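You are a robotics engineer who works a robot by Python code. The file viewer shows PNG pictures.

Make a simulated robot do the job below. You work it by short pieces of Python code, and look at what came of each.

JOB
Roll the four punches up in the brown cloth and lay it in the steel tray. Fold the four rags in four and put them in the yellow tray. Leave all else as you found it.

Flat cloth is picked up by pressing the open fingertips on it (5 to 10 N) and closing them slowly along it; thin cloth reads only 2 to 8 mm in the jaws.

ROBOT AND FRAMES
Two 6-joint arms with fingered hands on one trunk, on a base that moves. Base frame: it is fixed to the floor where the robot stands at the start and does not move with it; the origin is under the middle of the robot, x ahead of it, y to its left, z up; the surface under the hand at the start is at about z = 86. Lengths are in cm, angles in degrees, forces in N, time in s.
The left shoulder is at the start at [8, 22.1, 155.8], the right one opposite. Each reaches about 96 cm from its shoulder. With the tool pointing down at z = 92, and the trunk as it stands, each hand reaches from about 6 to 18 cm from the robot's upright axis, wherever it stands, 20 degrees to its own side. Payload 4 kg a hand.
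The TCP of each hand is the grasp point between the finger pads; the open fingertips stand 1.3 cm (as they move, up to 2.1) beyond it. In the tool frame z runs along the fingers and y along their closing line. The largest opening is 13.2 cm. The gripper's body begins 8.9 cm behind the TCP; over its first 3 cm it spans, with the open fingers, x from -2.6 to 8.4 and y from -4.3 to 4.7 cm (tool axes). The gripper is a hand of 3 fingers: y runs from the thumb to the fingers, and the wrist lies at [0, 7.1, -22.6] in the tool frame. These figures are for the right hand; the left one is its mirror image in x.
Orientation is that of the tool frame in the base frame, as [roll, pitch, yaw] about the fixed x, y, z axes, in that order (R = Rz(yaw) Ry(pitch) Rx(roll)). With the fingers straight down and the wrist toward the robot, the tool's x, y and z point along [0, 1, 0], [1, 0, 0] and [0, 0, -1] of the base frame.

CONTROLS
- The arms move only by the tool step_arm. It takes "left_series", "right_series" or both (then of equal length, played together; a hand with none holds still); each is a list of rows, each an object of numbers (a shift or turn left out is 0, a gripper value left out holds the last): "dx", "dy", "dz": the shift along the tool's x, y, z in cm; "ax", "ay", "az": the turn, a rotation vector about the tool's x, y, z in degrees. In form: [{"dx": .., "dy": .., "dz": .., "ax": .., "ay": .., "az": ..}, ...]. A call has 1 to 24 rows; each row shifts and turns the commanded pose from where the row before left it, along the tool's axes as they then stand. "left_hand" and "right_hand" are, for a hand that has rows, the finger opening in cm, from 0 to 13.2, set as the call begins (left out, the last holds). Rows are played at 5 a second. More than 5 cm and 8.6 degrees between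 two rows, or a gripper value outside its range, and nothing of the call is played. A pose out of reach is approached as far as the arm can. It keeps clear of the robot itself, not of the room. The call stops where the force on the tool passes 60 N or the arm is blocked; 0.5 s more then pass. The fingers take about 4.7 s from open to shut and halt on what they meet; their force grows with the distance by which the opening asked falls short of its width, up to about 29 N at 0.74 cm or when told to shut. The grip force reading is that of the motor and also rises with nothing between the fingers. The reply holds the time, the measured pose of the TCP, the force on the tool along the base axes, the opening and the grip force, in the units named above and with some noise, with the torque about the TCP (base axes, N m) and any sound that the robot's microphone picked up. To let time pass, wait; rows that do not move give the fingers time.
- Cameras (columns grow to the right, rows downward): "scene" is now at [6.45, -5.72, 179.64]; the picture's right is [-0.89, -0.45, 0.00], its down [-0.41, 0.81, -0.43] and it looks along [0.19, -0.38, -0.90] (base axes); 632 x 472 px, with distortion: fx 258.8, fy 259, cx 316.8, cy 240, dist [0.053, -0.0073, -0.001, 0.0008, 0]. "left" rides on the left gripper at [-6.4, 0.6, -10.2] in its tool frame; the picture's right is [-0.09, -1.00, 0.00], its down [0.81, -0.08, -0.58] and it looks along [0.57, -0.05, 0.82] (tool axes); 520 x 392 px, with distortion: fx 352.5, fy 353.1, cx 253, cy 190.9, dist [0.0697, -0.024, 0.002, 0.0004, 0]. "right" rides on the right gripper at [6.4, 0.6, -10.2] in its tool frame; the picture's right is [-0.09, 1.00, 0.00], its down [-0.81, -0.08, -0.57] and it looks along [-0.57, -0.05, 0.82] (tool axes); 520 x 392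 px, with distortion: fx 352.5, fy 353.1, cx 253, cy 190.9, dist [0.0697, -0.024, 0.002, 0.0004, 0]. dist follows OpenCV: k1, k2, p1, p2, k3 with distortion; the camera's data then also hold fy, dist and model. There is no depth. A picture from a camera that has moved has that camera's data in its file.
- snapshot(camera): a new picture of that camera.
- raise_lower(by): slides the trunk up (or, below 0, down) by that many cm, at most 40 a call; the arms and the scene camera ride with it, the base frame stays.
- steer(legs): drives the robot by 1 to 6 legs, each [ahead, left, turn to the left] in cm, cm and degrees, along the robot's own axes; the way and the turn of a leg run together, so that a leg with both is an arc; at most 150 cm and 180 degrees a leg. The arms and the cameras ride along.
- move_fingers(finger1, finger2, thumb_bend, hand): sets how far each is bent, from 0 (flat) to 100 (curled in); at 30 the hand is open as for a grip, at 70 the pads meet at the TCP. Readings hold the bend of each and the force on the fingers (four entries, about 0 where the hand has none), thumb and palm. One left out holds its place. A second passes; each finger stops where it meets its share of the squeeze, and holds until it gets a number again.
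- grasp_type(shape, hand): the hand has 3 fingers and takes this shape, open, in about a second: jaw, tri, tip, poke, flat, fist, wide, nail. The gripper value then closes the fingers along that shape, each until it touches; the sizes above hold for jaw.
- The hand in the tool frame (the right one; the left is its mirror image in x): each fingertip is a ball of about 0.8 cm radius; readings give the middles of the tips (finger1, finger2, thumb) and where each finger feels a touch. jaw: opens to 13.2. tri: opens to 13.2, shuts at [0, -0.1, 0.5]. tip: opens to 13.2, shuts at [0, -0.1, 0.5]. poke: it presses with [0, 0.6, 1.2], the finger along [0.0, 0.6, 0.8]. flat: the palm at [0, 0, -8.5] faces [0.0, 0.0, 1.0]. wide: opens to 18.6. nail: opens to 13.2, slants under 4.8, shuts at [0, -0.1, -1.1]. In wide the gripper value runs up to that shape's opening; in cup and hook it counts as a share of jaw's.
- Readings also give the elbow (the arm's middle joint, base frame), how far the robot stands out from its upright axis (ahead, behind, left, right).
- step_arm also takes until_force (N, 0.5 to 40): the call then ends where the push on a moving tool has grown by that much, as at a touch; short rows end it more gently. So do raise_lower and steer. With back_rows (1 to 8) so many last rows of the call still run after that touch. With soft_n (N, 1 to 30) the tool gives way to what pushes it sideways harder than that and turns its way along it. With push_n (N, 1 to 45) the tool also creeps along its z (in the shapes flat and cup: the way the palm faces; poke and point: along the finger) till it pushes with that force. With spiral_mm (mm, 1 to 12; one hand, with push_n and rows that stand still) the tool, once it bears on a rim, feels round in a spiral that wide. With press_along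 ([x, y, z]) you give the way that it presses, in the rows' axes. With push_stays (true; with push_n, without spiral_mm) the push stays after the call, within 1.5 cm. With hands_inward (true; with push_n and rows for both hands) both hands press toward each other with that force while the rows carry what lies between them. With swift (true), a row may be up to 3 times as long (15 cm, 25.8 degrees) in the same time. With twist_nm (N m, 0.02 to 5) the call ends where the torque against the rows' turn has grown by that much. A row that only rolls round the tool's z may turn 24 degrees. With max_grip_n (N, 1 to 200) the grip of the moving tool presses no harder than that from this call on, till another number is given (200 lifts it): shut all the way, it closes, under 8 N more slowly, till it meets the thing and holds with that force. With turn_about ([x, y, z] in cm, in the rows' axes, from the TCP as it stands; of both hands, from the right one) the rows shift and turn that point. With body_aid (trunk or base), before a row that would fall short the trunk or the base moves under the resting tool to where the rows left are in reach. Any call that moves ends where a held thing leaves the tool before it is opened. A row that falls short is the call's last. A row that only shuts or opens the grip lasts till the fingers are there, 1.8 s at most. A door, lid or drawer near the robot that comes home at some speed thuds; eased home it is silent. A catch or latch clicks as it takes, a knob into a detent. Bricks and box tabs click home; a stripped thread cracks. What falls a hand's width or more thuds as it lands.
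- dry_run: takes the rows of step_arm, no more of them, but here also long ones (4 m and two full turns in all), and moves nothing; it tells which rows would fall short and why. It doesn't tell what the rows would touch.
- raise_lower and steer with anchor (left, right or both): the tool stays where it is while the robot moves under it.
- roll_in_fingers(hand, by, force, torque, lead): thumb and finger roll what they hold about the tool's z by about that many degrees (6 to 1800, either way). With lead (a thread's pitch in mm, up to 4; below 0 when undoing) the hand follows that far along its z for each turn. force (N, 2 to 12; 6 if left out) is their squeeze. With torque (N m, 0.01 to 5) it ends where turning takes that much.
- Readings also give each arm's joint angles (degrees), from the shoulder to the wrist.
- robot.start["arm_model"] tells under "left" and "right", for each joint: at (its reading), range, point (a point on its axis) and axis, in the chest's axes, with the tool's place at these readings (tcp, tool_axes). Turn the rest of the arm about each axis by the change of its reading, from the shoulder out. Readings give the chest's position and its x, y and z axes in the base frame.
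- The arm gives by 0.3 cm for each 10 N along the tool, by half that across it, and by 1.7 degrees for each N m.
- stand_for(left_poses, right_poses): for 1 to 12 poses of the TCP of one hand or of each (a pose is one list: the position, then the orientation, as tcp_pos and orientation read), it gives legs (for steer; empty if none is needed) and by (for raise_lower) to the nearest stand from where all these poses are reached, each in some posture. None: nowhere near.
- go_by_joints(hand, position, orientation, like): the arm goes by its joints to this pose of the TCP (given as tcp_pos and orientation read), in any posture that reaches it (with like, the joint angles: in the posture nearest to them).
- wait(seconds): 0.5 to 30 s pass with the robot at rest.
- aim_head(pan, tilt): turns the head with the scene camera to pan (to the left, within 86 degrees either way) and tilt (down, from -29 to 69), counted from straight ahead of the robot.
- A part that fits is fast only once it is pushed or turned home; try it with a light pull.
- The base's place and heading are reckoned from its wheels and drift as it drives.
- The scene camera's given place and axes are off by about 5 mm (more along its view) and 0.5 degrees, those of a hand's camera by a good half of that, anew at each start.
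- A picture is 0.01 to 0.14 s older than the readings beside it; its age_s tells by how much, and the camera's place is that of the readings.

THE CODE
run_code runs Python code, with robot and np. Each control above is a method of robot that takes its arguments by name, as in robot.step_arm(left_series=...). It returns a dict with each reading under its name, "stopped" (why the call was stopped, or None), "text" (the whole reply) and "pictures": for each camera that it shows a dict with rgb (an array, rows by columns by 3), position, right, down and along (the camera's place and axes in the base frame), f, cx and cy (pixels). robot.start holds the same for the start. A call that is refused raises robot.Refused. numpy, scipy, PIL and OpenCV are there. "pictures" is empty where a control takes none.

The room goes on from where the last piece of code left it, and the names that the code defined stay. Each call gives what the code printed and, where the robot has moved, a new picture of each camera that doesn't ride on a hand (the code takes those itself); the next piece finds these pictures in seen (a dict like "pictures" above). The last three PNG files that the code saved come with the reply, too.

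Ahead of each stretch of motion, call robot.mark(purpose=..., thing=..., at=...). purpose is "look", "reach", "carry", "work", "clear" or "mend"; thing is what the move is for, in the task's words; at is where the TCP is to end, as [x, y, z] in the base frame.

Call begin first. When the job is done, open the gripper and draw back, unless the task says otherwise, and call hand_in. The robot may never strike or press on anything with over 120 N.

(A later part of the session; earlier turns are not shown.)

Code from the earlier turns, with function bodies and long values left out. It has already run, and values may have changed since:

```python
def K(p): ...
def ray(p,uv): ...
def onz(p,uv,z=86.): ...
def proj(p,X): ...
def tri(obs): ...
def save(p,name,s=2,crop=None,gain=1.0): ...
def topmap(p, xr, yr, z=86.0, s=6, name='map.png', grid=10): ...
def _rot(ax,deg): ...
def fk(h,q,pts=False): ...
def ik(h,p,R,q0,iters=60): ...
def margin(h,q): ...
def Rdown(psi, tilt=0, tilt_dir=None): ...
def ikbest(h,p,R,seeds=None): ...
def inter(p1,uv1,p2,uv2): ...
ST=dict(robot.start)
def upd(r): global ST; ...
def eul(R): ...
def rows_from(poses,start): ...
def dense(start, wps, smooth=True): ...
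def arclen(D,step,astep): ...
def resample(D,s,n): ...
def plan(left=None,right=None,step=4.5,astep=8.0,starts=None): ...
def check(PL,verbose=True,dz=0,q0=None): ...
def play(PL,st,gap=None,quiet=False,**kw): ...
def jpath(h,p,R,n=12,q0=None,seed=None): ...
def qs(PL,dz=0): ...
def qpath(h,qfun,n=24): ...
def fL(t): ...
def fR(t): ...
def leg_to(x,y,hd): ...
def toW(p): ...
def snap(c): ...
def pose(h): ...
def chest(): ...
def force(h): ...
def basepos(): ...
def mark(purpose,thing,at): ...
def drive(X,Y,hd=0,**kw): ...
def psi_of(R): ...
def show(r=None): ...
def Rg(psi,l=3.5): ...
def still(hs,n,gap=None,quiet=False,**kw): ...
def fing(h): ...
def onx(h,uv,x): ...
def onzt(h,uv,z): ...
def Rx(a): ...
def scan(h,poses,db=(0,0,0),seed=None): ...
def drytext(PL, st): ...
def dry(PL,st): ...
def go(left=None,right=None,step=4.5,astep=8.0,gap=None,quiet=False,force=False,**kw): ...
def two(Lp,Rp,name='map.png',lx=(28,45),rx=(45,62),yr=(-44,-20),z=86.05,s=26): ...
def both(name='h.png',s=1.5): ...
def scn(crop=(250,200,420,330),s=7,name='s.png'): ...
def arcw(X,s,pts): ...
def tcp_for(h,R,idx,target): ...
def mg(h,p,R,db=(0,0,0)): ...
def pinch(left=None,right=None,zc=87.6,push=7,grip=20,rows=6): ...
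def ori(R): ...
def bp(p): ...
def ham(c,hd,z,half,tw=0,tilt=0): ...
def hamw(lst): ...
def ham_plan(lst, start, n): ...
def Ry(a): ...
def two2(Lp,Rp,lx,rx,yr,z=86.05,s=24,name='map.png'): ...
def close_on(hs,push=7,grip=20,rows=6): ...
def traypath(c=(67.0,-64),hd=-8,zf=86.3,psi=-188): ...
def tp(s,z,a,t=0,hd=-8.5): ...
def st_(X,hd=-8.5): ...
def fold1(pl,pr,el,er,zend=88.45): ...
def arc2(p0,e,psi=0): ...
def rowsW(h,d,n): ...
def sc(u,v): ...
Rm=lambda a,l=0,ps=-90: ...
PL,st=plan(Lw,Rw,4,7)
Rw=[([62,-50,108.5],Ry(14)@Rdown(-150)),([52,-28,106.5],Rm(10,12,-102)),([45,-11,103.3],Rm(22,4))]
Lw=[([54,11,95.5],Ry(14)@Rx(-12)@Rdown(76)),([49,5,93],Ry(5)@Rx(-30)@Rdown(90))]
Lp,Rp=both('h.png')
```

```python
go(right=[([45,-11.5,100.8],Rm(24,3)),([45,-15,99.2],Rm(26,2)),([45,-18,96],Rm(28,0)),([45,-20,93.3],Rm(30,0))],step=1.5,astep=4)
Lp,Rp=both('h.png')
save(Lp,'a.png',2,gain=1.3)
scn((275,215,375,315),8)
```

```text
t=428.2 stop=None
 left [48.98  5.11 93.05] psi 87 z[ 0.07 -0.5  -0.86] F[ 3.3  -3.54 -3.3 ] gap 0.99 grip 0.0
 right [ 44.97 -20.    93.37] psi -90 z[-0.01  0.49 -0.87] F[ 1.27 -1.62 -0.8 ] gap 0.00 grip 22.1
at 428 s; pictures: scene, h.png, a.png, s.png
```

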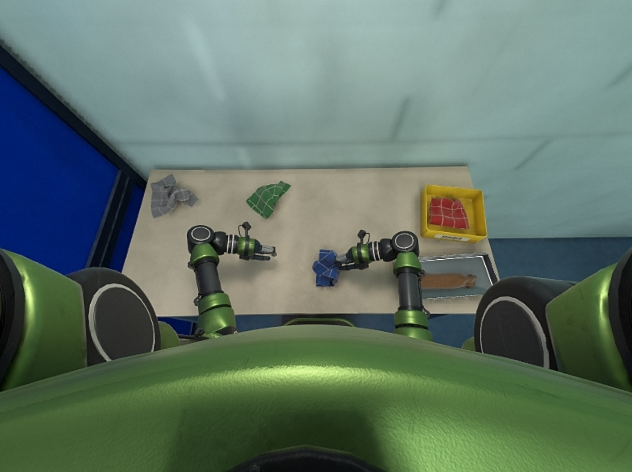

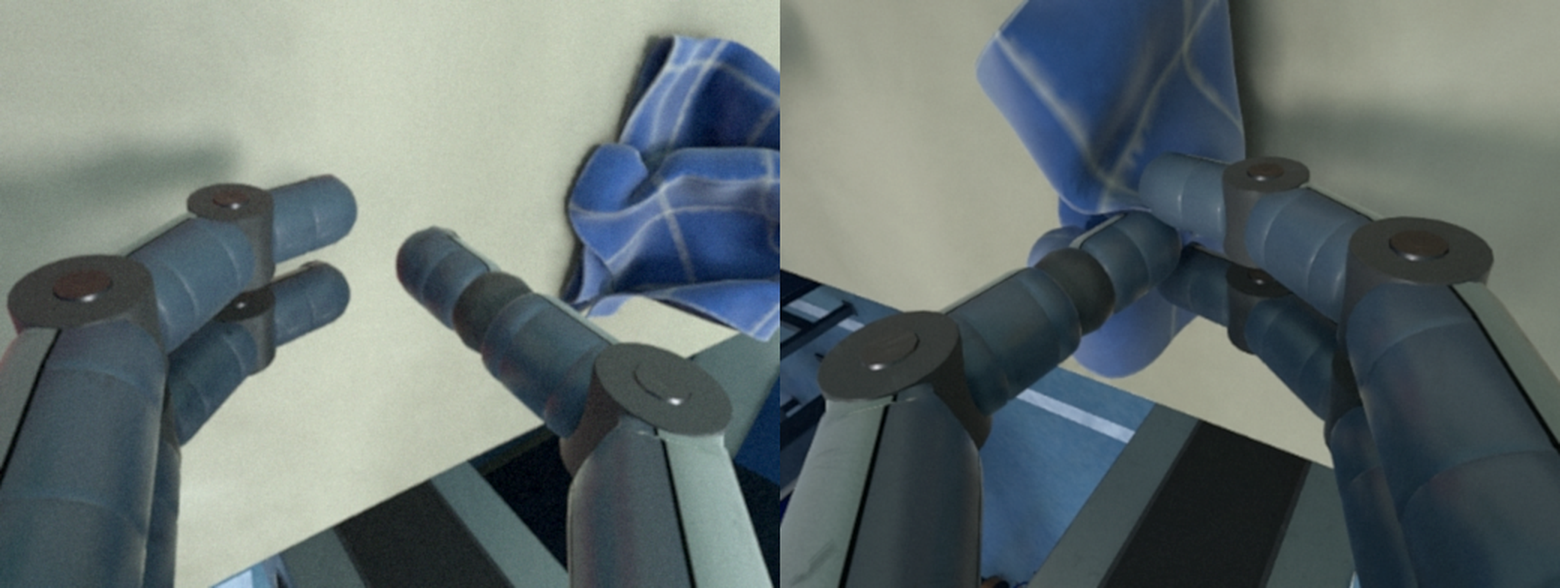

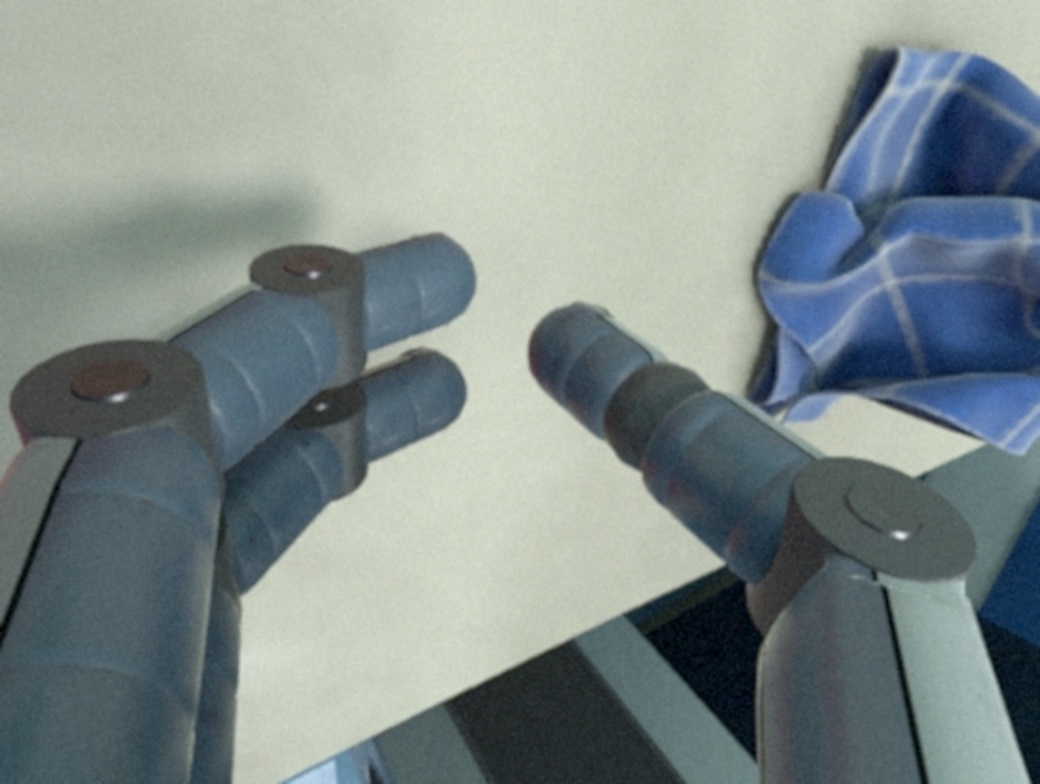

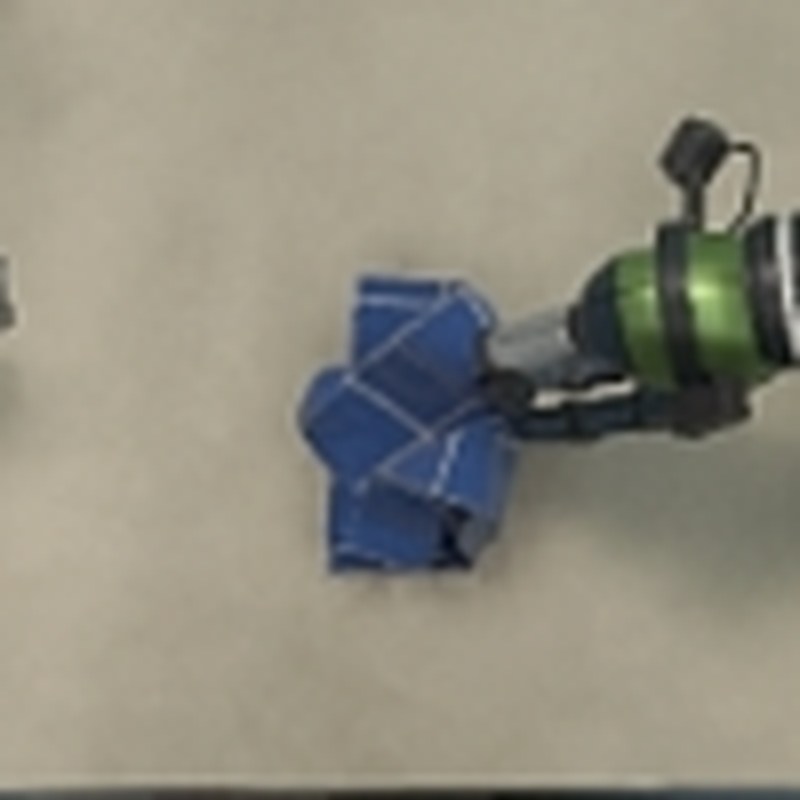

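```python
go(right=[([45,-22.3,90.8],Rm(26,0)),([45,-23.2,89.3],Rm(20,0))],step=1.5,astep=4,quiet=True)
La=snap('left'); p0=snap('scene')
go(right=[([45,-23.6,89.5],Rm(10,0))],gap={'right':3.2},max_grip_n=15,step=0.3,astep=2)
Lp,Rp=both('h.png')
save(np.hstack([La['rgb'],Lp['rgb']]),'a.png',1.5,gain=1.3)
scn((275,215,375,315),8)
```

```text
t=431.5 stop=None
 left [48.97  5.11 93.05] psi 87 z[ 0.07 -0.5  -0.86] F[ 3.67 -4.32 -3.9 ] gap 0.99 grip 0.0
 right [ 45.03 -23.61  89.52] psi -90 z[ 0.    0.17 -0.99] F[ 1.07 -2.19 -1.  ] gap 3.16 grip 0.0
at 431 s; pictures: scene, h.png, a.png, s.png
```

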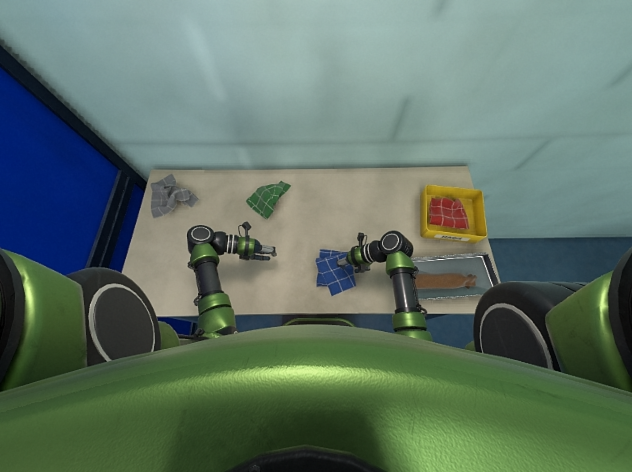

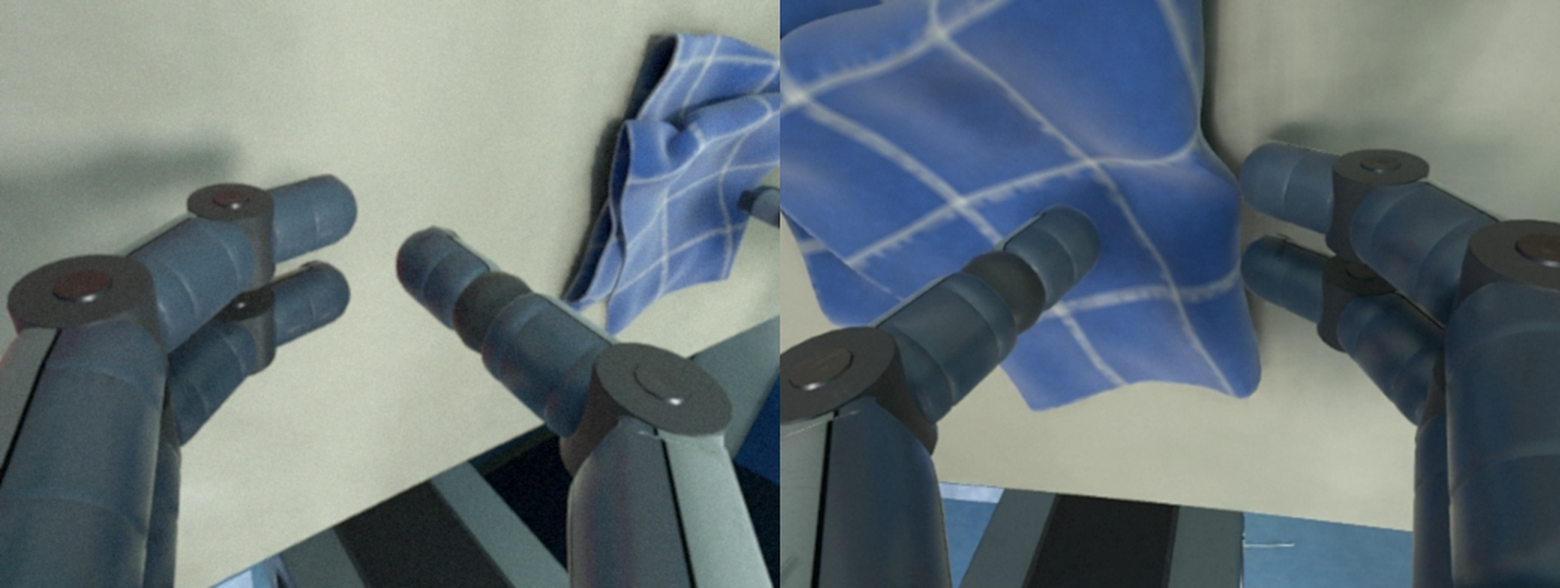

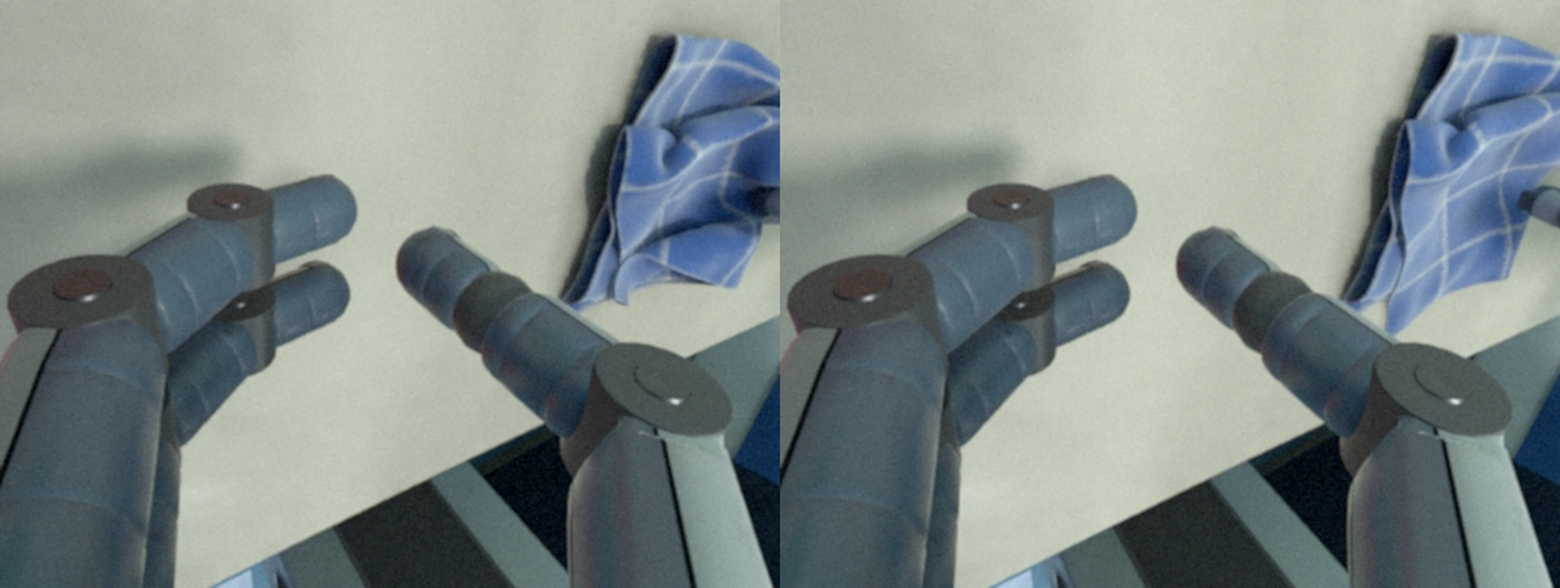

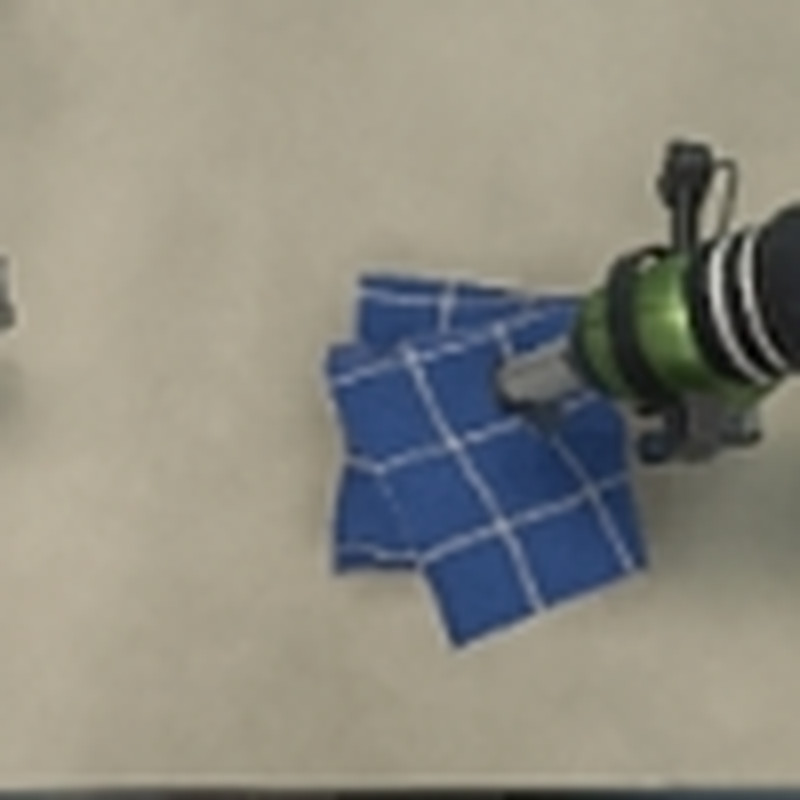

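```python
p=snap('scene');topmap(p,(30,58),(-32,-4),86.4,30,'map0.png',2)
mark('mend','blue rag: the upper half\'s free corner',[38,-17,90.3])
Rw=[([45.3,-24.5,92.5],Rm(12,0)),([53,-33,96],Rm(22,0))]
Lw=[([43,-6,92.8],Rx(-12)@Rdown(100)),([38,-16.8,90.3],Rdown(112))]
PL,st=plan(Lw,Rw,3,6);check(PL)
go(left=Lw,right=Rw,step=3,astep=6,gap={'left':2.0})
Lp,Rp=both('h.png')
topmap(Lp,(30,48),(-26,-8),86.25,44,'map.png',1)
```

```text
left rows 9 min margin 16 err 0.01 maxjump 14 end q [-49. -16.   0. 103.  16. -49. 155.]
right rows 9 min margin 6 err 0.00 maxjump 3 end q [  22.    0.    0.   89.   60. -109.   79.]
t=434.7 stop=None
 left [ 38.09 -16.8   90.28] psi 112 z[-0. -0. -1.] F[ 5.78 -6.29 -7.1 ] gap 1.94 grip 0.2
 right [ 53.03 -32.98  95.98] psi -90 z[ 0.    0.38 -0.93] F[ 1.29 -2.2  -1.1 ] gap 3.16 grip 0.0
at 435 s; pictures: scene, map0.png, h.png, map.png
```

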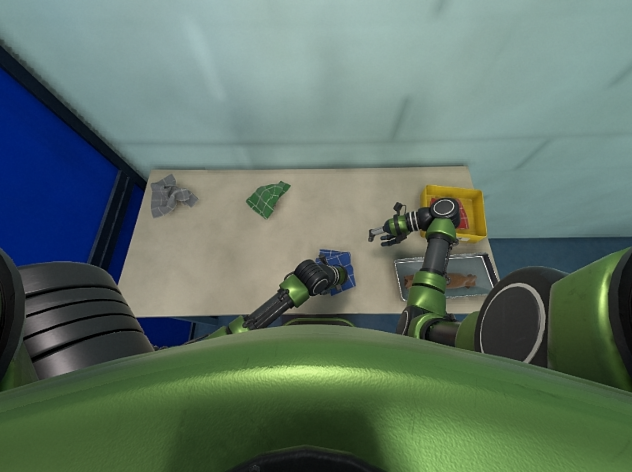

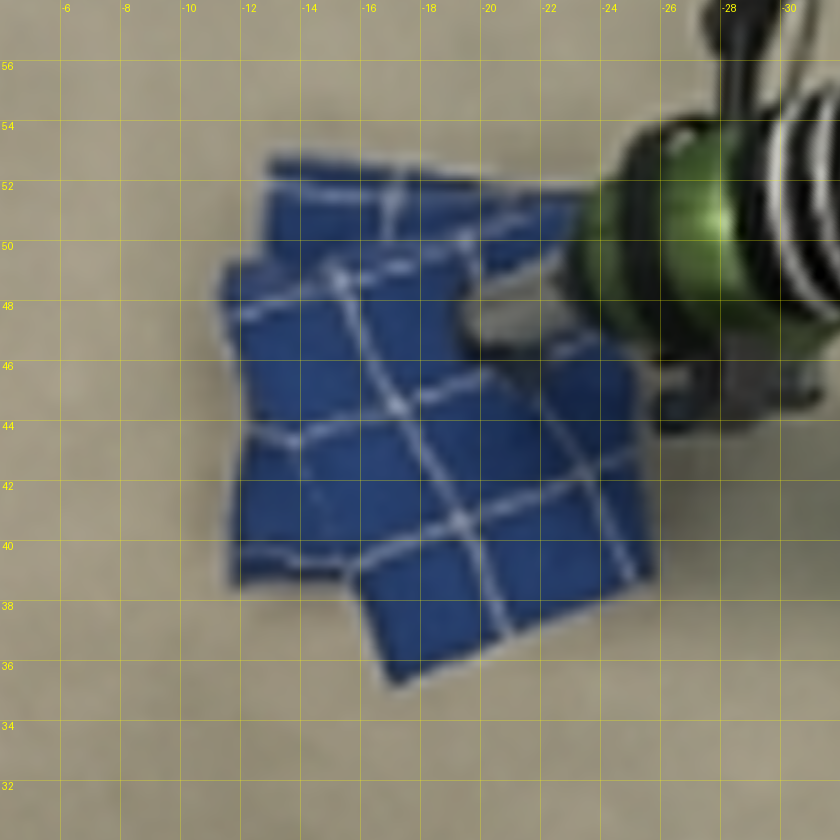

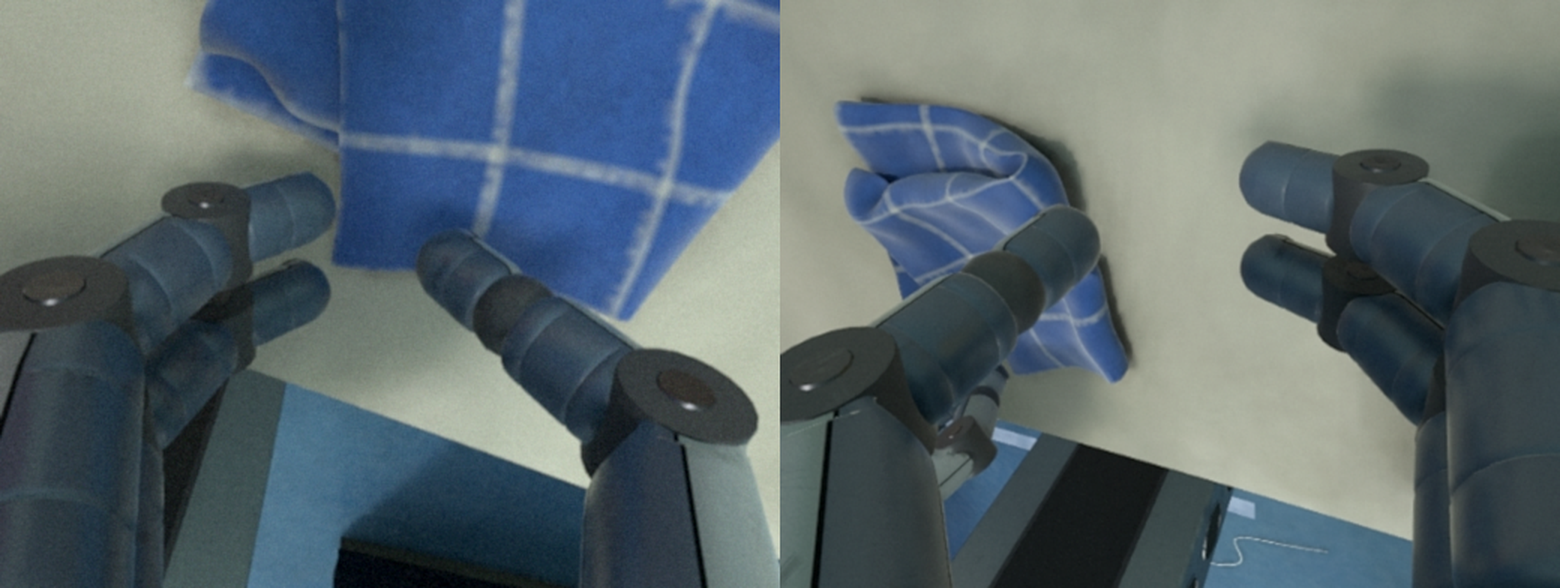

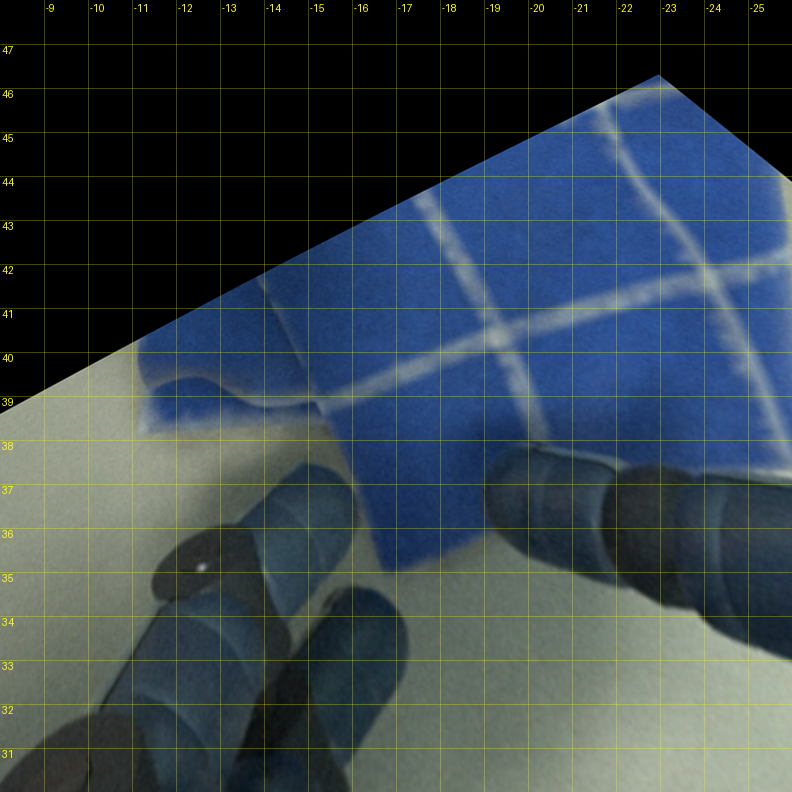

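```python
e=np.array([0.93,0.37]);n=np.array([0.37,-0.93]);c=np.array([35.0,-16.7])
P=c+2.25*e+1.75*n;print(P)
pinch(left=(P,Rdown(110)))
La=snap('left')
go(left=[([P[0]+0.4,P[1]-0.3,90.3],Rdown(108)),([38.8,-19,92.8],Rdown(103))],step=1.5,astep=4)
Lp,Rp=both('h.png')
save(La,'a.png',1.5,gain=1.3)
scn((285,225,385,315),8)
```

```text
[ 37.74 -17.5 ]
pressed {'left': (array([ 37.75, -17.54,  87.52]), array([-1.01, -0.58,  4.6 ]))}
t=441.3 stop=None
 left [ 37.82 -17.6   87.5 ] psi 110 z[ 0.01 -0.   -1.  ] F[ 0.28 -1.76  5.9 ] gap 0.00 grip 20.2
 right [ 53.05 -33.01  95.97] psi -90 z[ 0.    0.38 -0.93] F[ 1.67 -1.73 -0.7 ] gap 3.16 grip 0.0
t=442.7 stop=None
 left [ 38.71 -18.92  92.47] psi 103 z[-0.  0. -1.] F[-0.99 -0.14 -0.5 ] gap 0.00 grip 20.4
 right [ 53.07 -33.01  95.97] psi -90 z[ 0.    0.38 -0.93] F[ 1.41 -1.58 -0.7 ] gap 3.16 grip 0.0
at 443 s; pictures: scene, h.png, a.png, s.png
```

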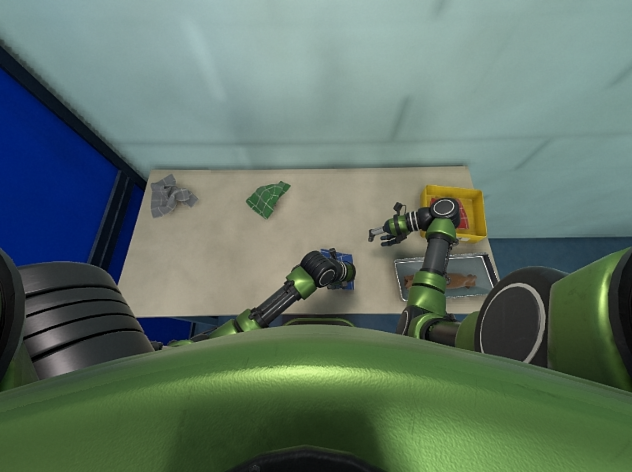

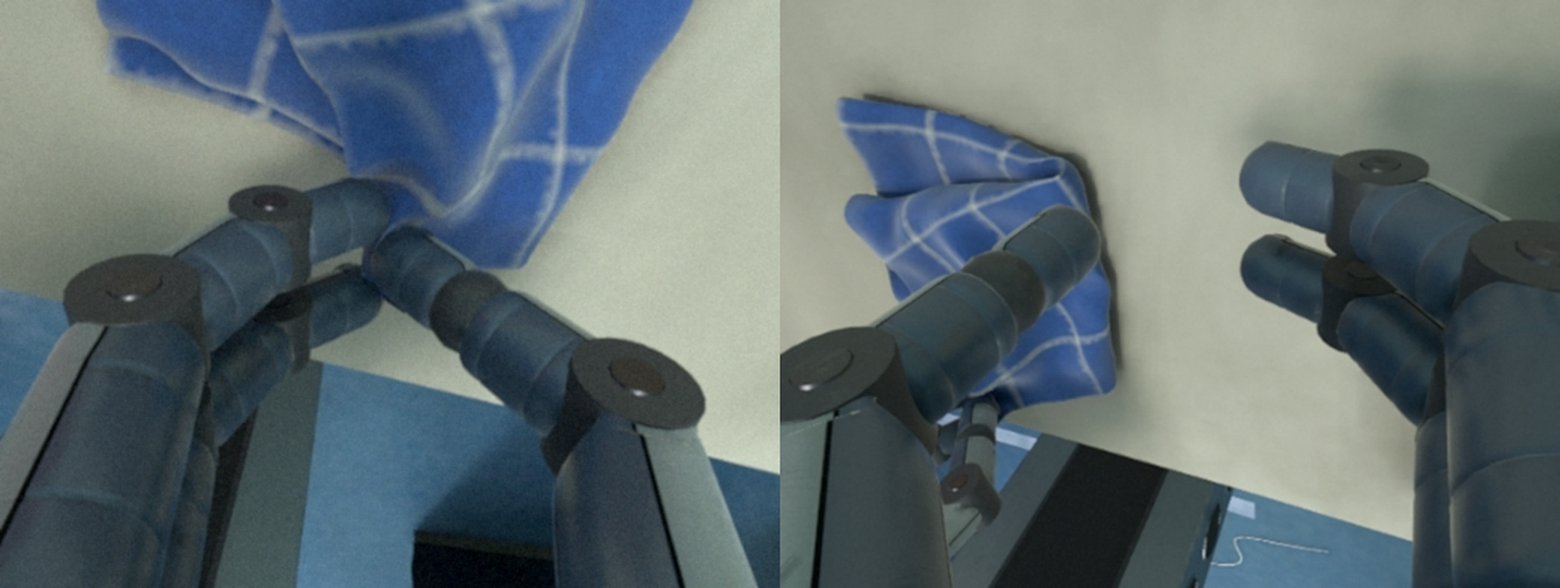

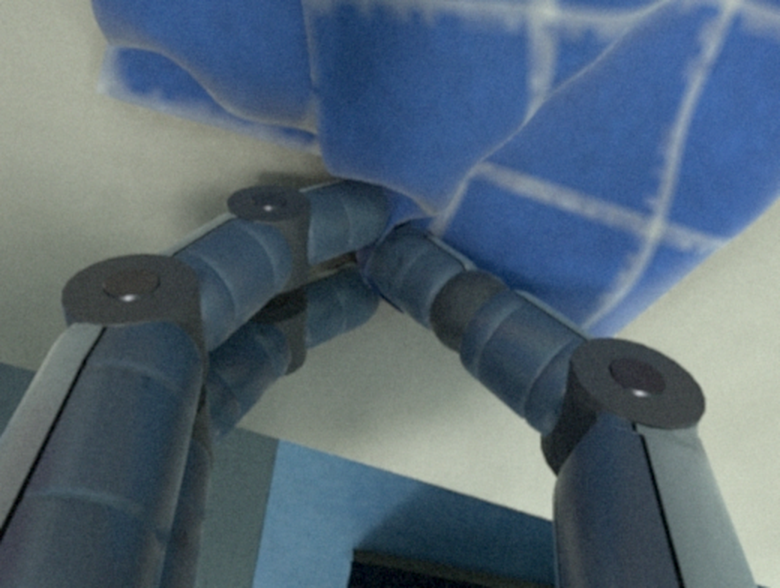

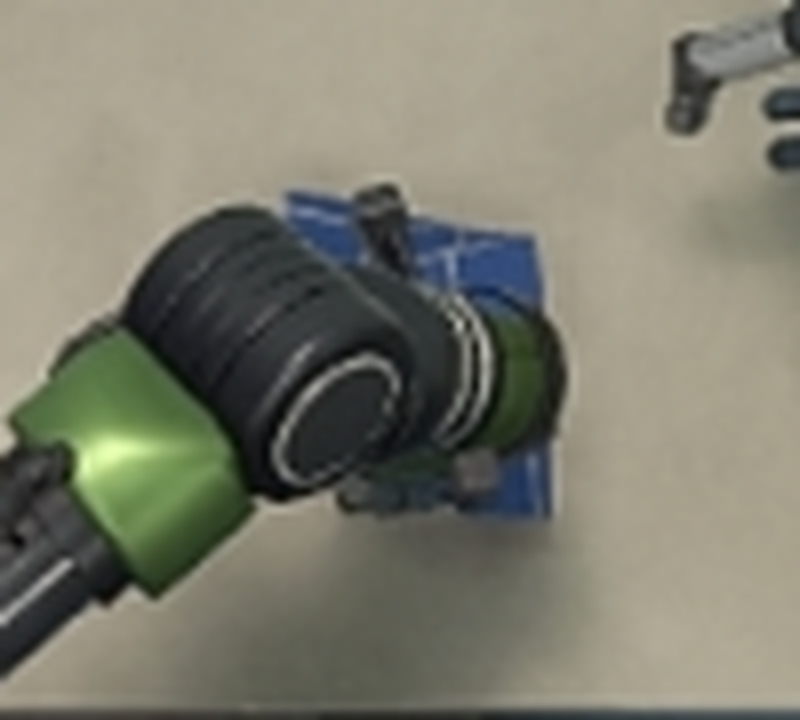

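```python
go(left=[([40,-20.5,95],Rdown(96)),([41,-21.8,96.8],Rdown(88))],step=1.5,astep=4)
Lp,Rp=both('h.png')
save(Rp,'a.png',4,crop=(0,40,260,300),gain=1.3)
scn((285,225,385,315),8)
```

```text
t=444.2 stop=None
 left [ 41.01 -21.82  96.87] psi 88 z[ 0.  0. -1.] F[-1.62  0.79  0.5 ] gap 0.00 grip 19.8
 right [ 53.06 -33.03  95.96] psi -90 z[ 0.    0.38 -0.93] F[ 1.21 -2.16 -0.8 ] gap 3.16 grip 0.0
at 444 s; pictures: scene, h.png, a.png, s.png
```

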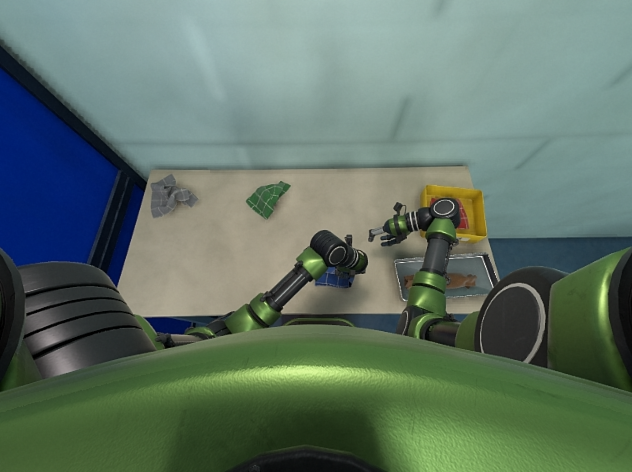

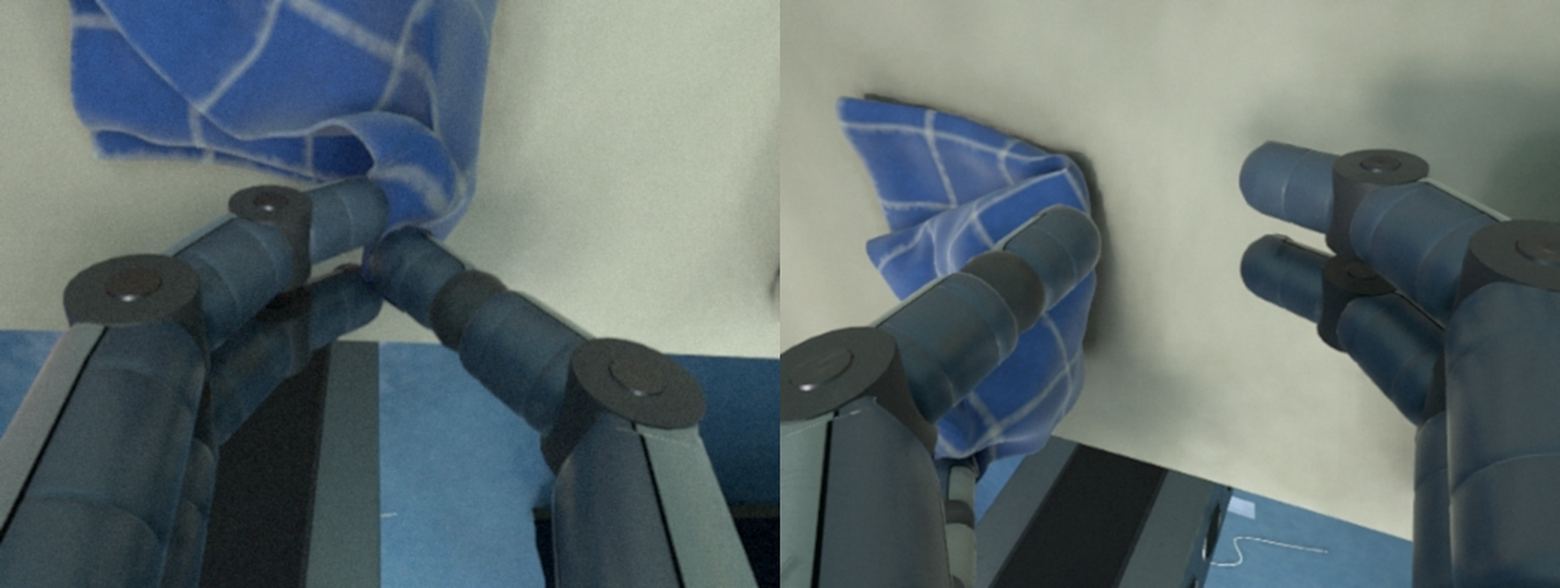

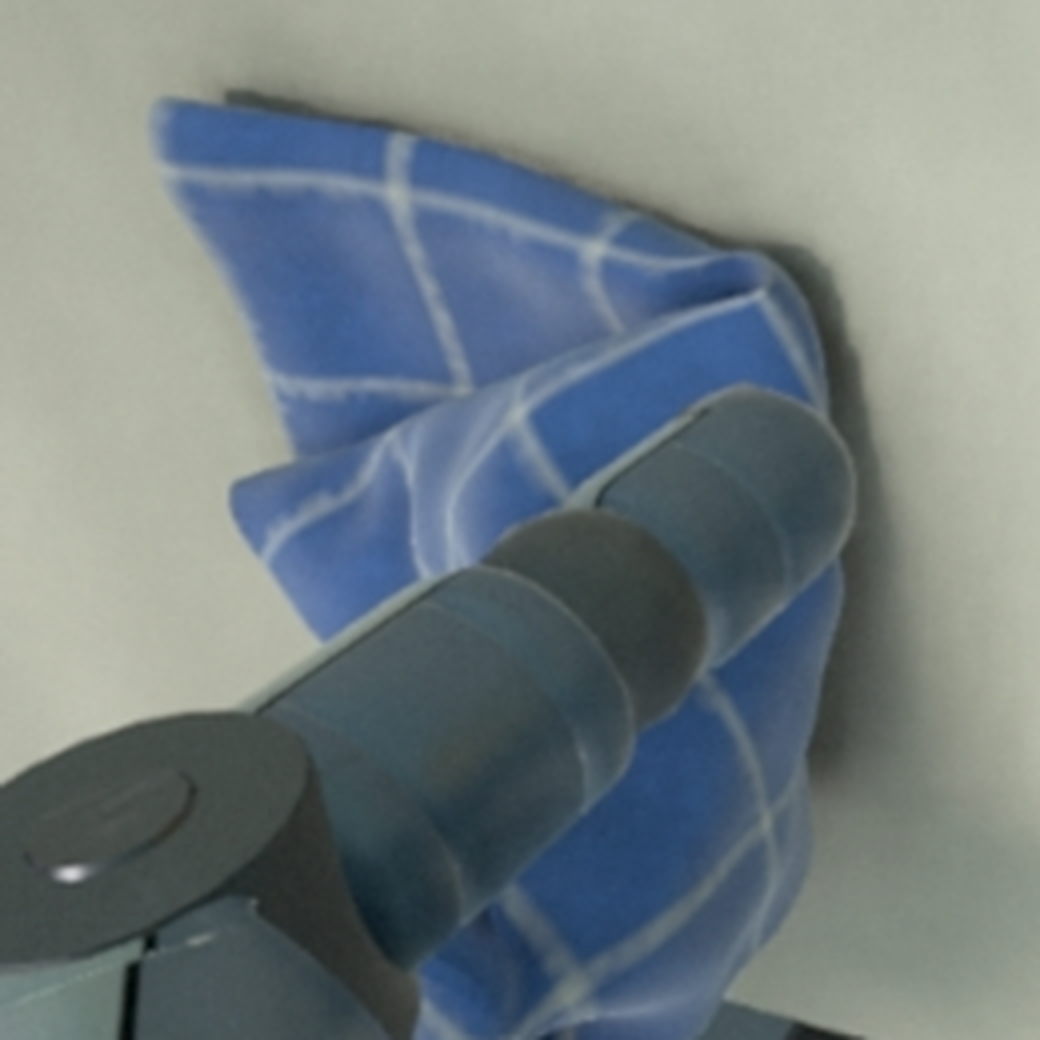

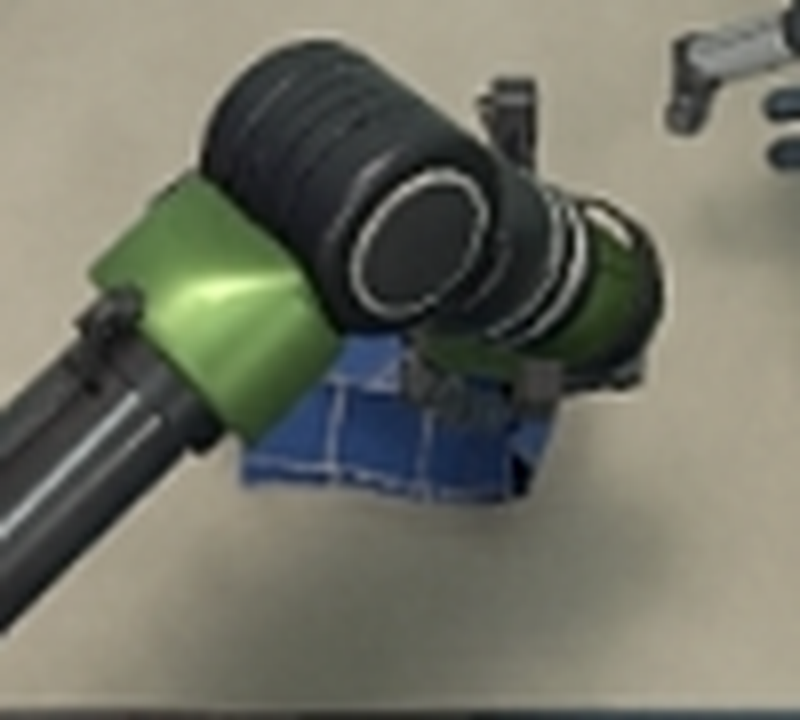

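```python
mark('mend','blue rag: open the second fold',[40,-35,89])
Lw=[([43.5,-26,100.3],Ry(3)@Rdown(86)),([44,-31.5,98.5],Ry(2)@Rdown(84)),([41.5,-34.6,93],Rdown(84)),([39.8,-35,89.2],Rdown(84))]
Rw=[([57,-44,100],Rm(24,8)),([58,-48,101],Rm(24,10))]
for s in scan('left',Lw,seed=ST['left_joint angles']): print(s)
for s in scan('right',Rw,seed=ST['right_joint angles']): print(s)
PL,st=plan(Lw,Rw,1.8,5);check(PL);print(drytext(PL,st))
print([(np.round(a[0]).tolist(),np.round(b[0]).tolist()) for a,b in zip(PL['left'],PL['right'])])
```

```text
[-49, 1, 103, 26, -73, 134] m38 e0.0 elb[ 21.   7. 118.]
[-53, 8, 91, 27, -69, 133] m39 e0.0 elb[ 23.   3. 119.]
[-57, 11, 78, 28, -59, 133] m39 e0.0 elb[ 24.   1. 120.]
[-59, 11, 72, 29, -53, 132] m40 e0.0 elb[ 23.   1. 120.]
[35, 10, 82, 62, -115, 69] m0 e2.6 elb[ 26. -40. 120.]
[39, 15, 78, 61, -115, 66] m0 e4.3 elb[ 28. -42. 121.]
left rows 13 min margin 38 err 0.00 maxjump 4 end q [-59.  11.   0.  72.  29. -53. 132.]
right rows 13 min margin 0 err 4.27 maxjump 2 end q [  39.   15.    0.   78.   61. -115.   66.]
right hand would fall short: row 7, 8, 9, 10, 11, 12, 13 (row 7: joint 5 at its end (1 is at the shoulder); short by 1.4 cm and 1.0 degrees; no clear posture reaches the last pose from here; it does with the base -10.0 cm ahead and 0.0 to the left; it does with the tool turned by [-11.0, -8.0, -6.0] degrees about the base axes; with body_aid the robot looks for a place from which the rows are in reach)
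[([42.0, -23.0, 98.0], [53.0, -34.0, 96.0]), ([42.0, -24.0, 99.0], [54.0, -35.0, 97.0]), ([43.0, -26.0, 100.0], [54.0, -36.0, 97.0]), ([44.0, -27.0, 100.0], [55.0, -38.0, 98.0]), ([44.0, -29.0, 99.0], [55.0, -39.0, 98.0]), ([44.0, -30.0, 99.0], [56.0, -40.0, 98.0]), ([44.0, -32.0, 98.0], [56.0, -41.0, 99.0]), ([43.0, -33.0, 97.0], [56.0, -42.0, 99.0]), ([43.0, -33.0, 95.0], [57.0, -43.0, 100.0]), ([42.0, -34.0, 94.0], [57.0, -44.0, 100.0]), ([41.0, -35.0, 92.0], [57.0, -46.0, 100.0]), ([41.0, -35.0, 91.0], [58.0, -47.0, 101.0]), ([40.0, -35.0, 89.0], [58.0, -48.0, 101.0])]
at 444 s; pictures: scene
```

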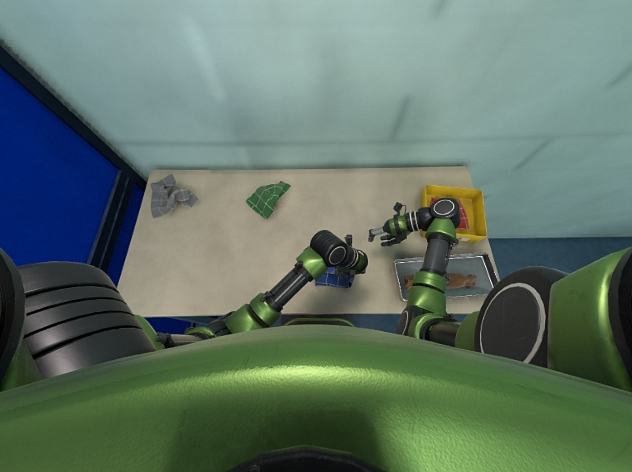

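```python
Rw=[([58,-41,99],Rm(16,8,-112)),([60,-46,100],Rm(14,10,-130))]
go(left=Lw[:2],right=Rw,step=1.8,astep=5)
Lp,Rp=both('h.png')
save(Rp,'a.png',2,gain=1.3)
scn((290,215,390,315),8)
```

```text
t=447.5 stop=None
 left [ 44.02 -31.52  98.51] psi 84 z[ 0.04 -0.   -1.  ] F[-1.21  1.13  1.3 ] gap 0.00 grip 19.4
 right [ 60.01 -46.01 100.  ] psi -129 z[ 0.17  0.24 -0.96] F[ 1.54 -2.8  -1.2 ] gap 3.16 grip 0.0
at 448 s; pictures: scene, h.png, a.png, s.png
```

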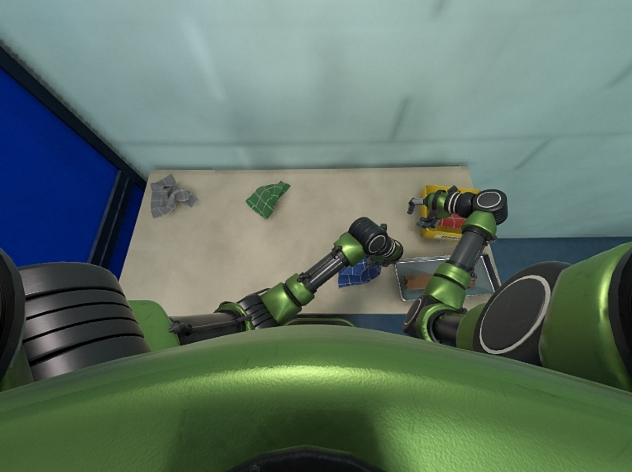

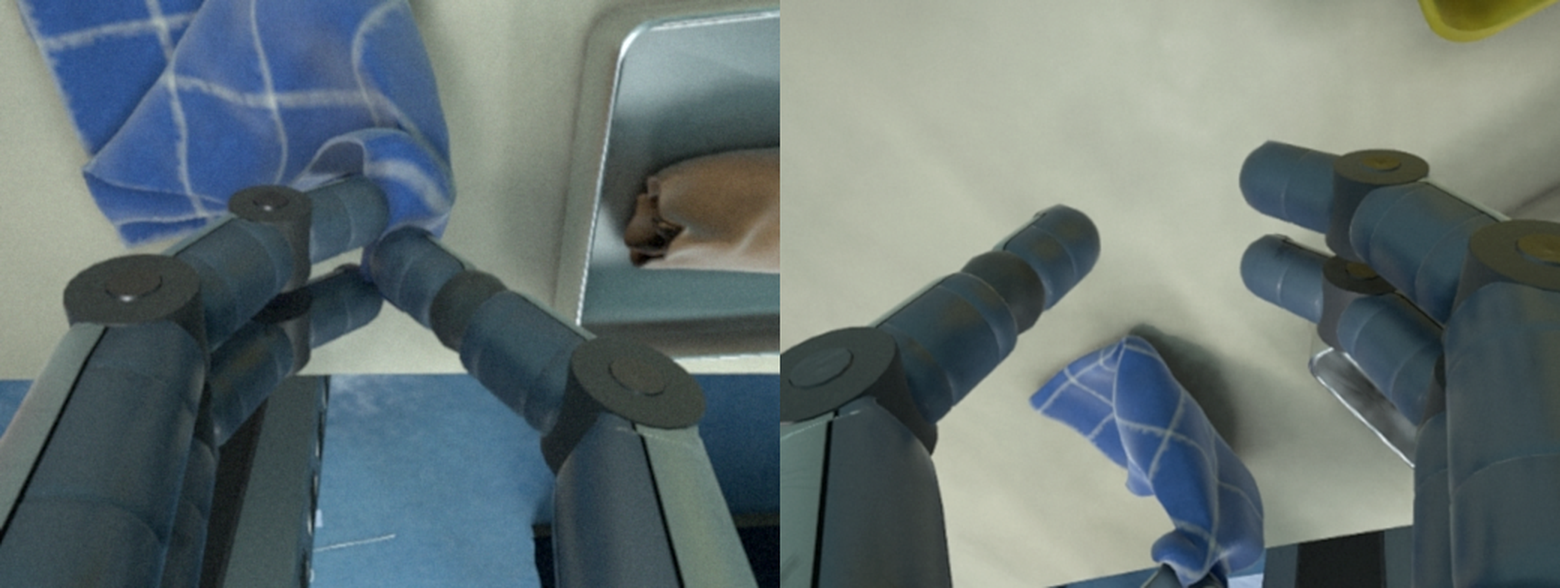

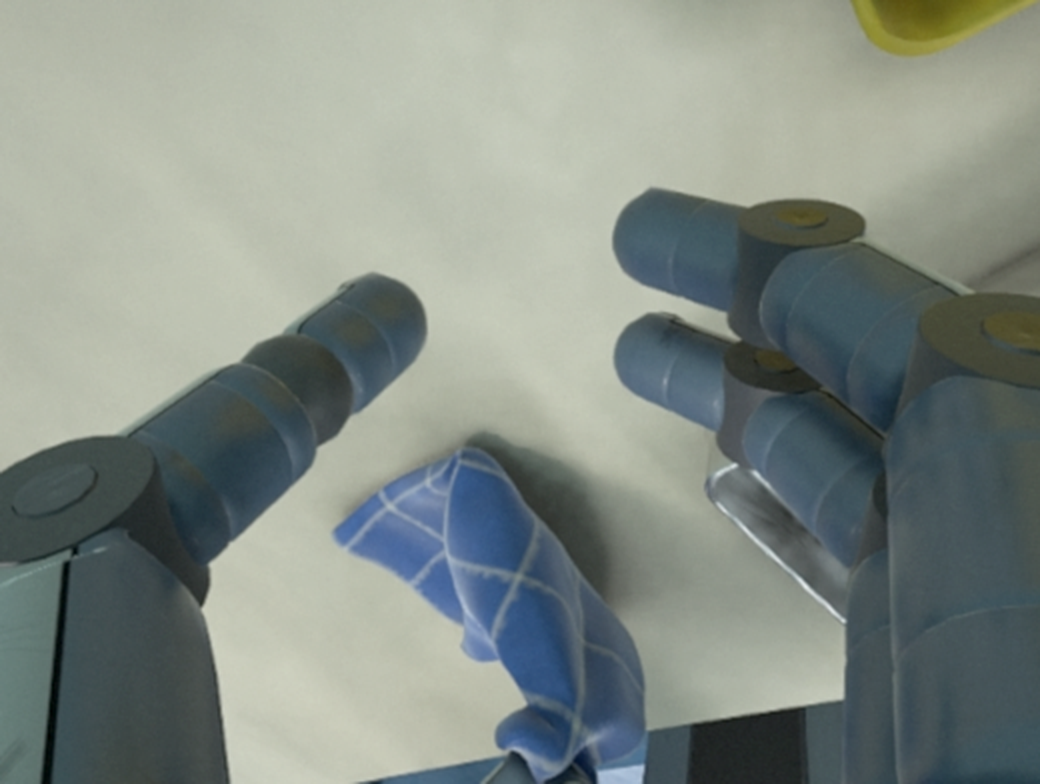

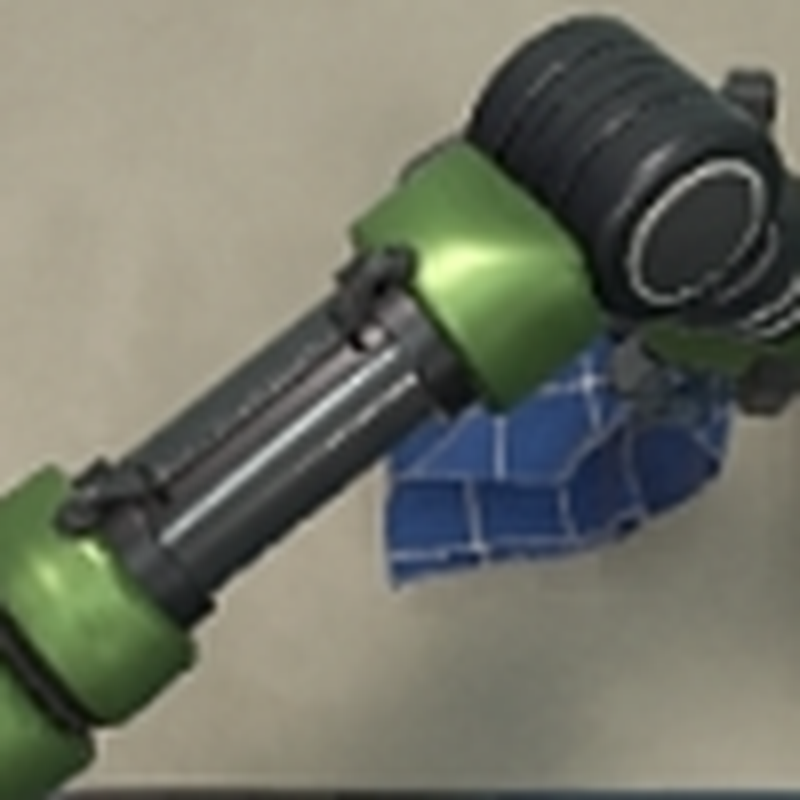

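```python
p=snap('scene')
def s8(u,v,o=(290,215),s=8): return (o[0]+u/s,o[1]+v/s)
print('closed corner',tri([(Lp,(85/1.5,172/1.5)),(p,s8(395,478))]),tri([(Lp,(85/1.5,172/1.5)),(Rp,(470/2,657/2))]))
print('lower near-left',tri([(Lp,(128/1.5,245/1.5)),(p,s8(395,585))]))
print('lower far-left',onz(Rp,(335/2,535/2),87),'spine far',onz(Rp,(468/2,450/2),86.8))
save(Lp,'a.png',2,gain=1.3)
print(Lp['position'],Rp['position'])
```

```text
closed corner (array([ 42.24, -20.04,  88.59]), [0.09449108764284395, 0.09449108764285143]) (array([ 41.85, -19.77,  88.  ]), [0.26461547444874584, 0.2646154744487491])
lower near-left (array([ 37.89, -19.93,  86.73]), [0.21564109980073246, 0.21564109980072474])
lower far-left [ 52.24 -18.85  87.  ] spine far [ 52.65 -30.72  86.8 ]
[ 50.04 -31.61 108.88] [ 62.92 -53.   109.41]
at 448 s; pictures: a.png
```

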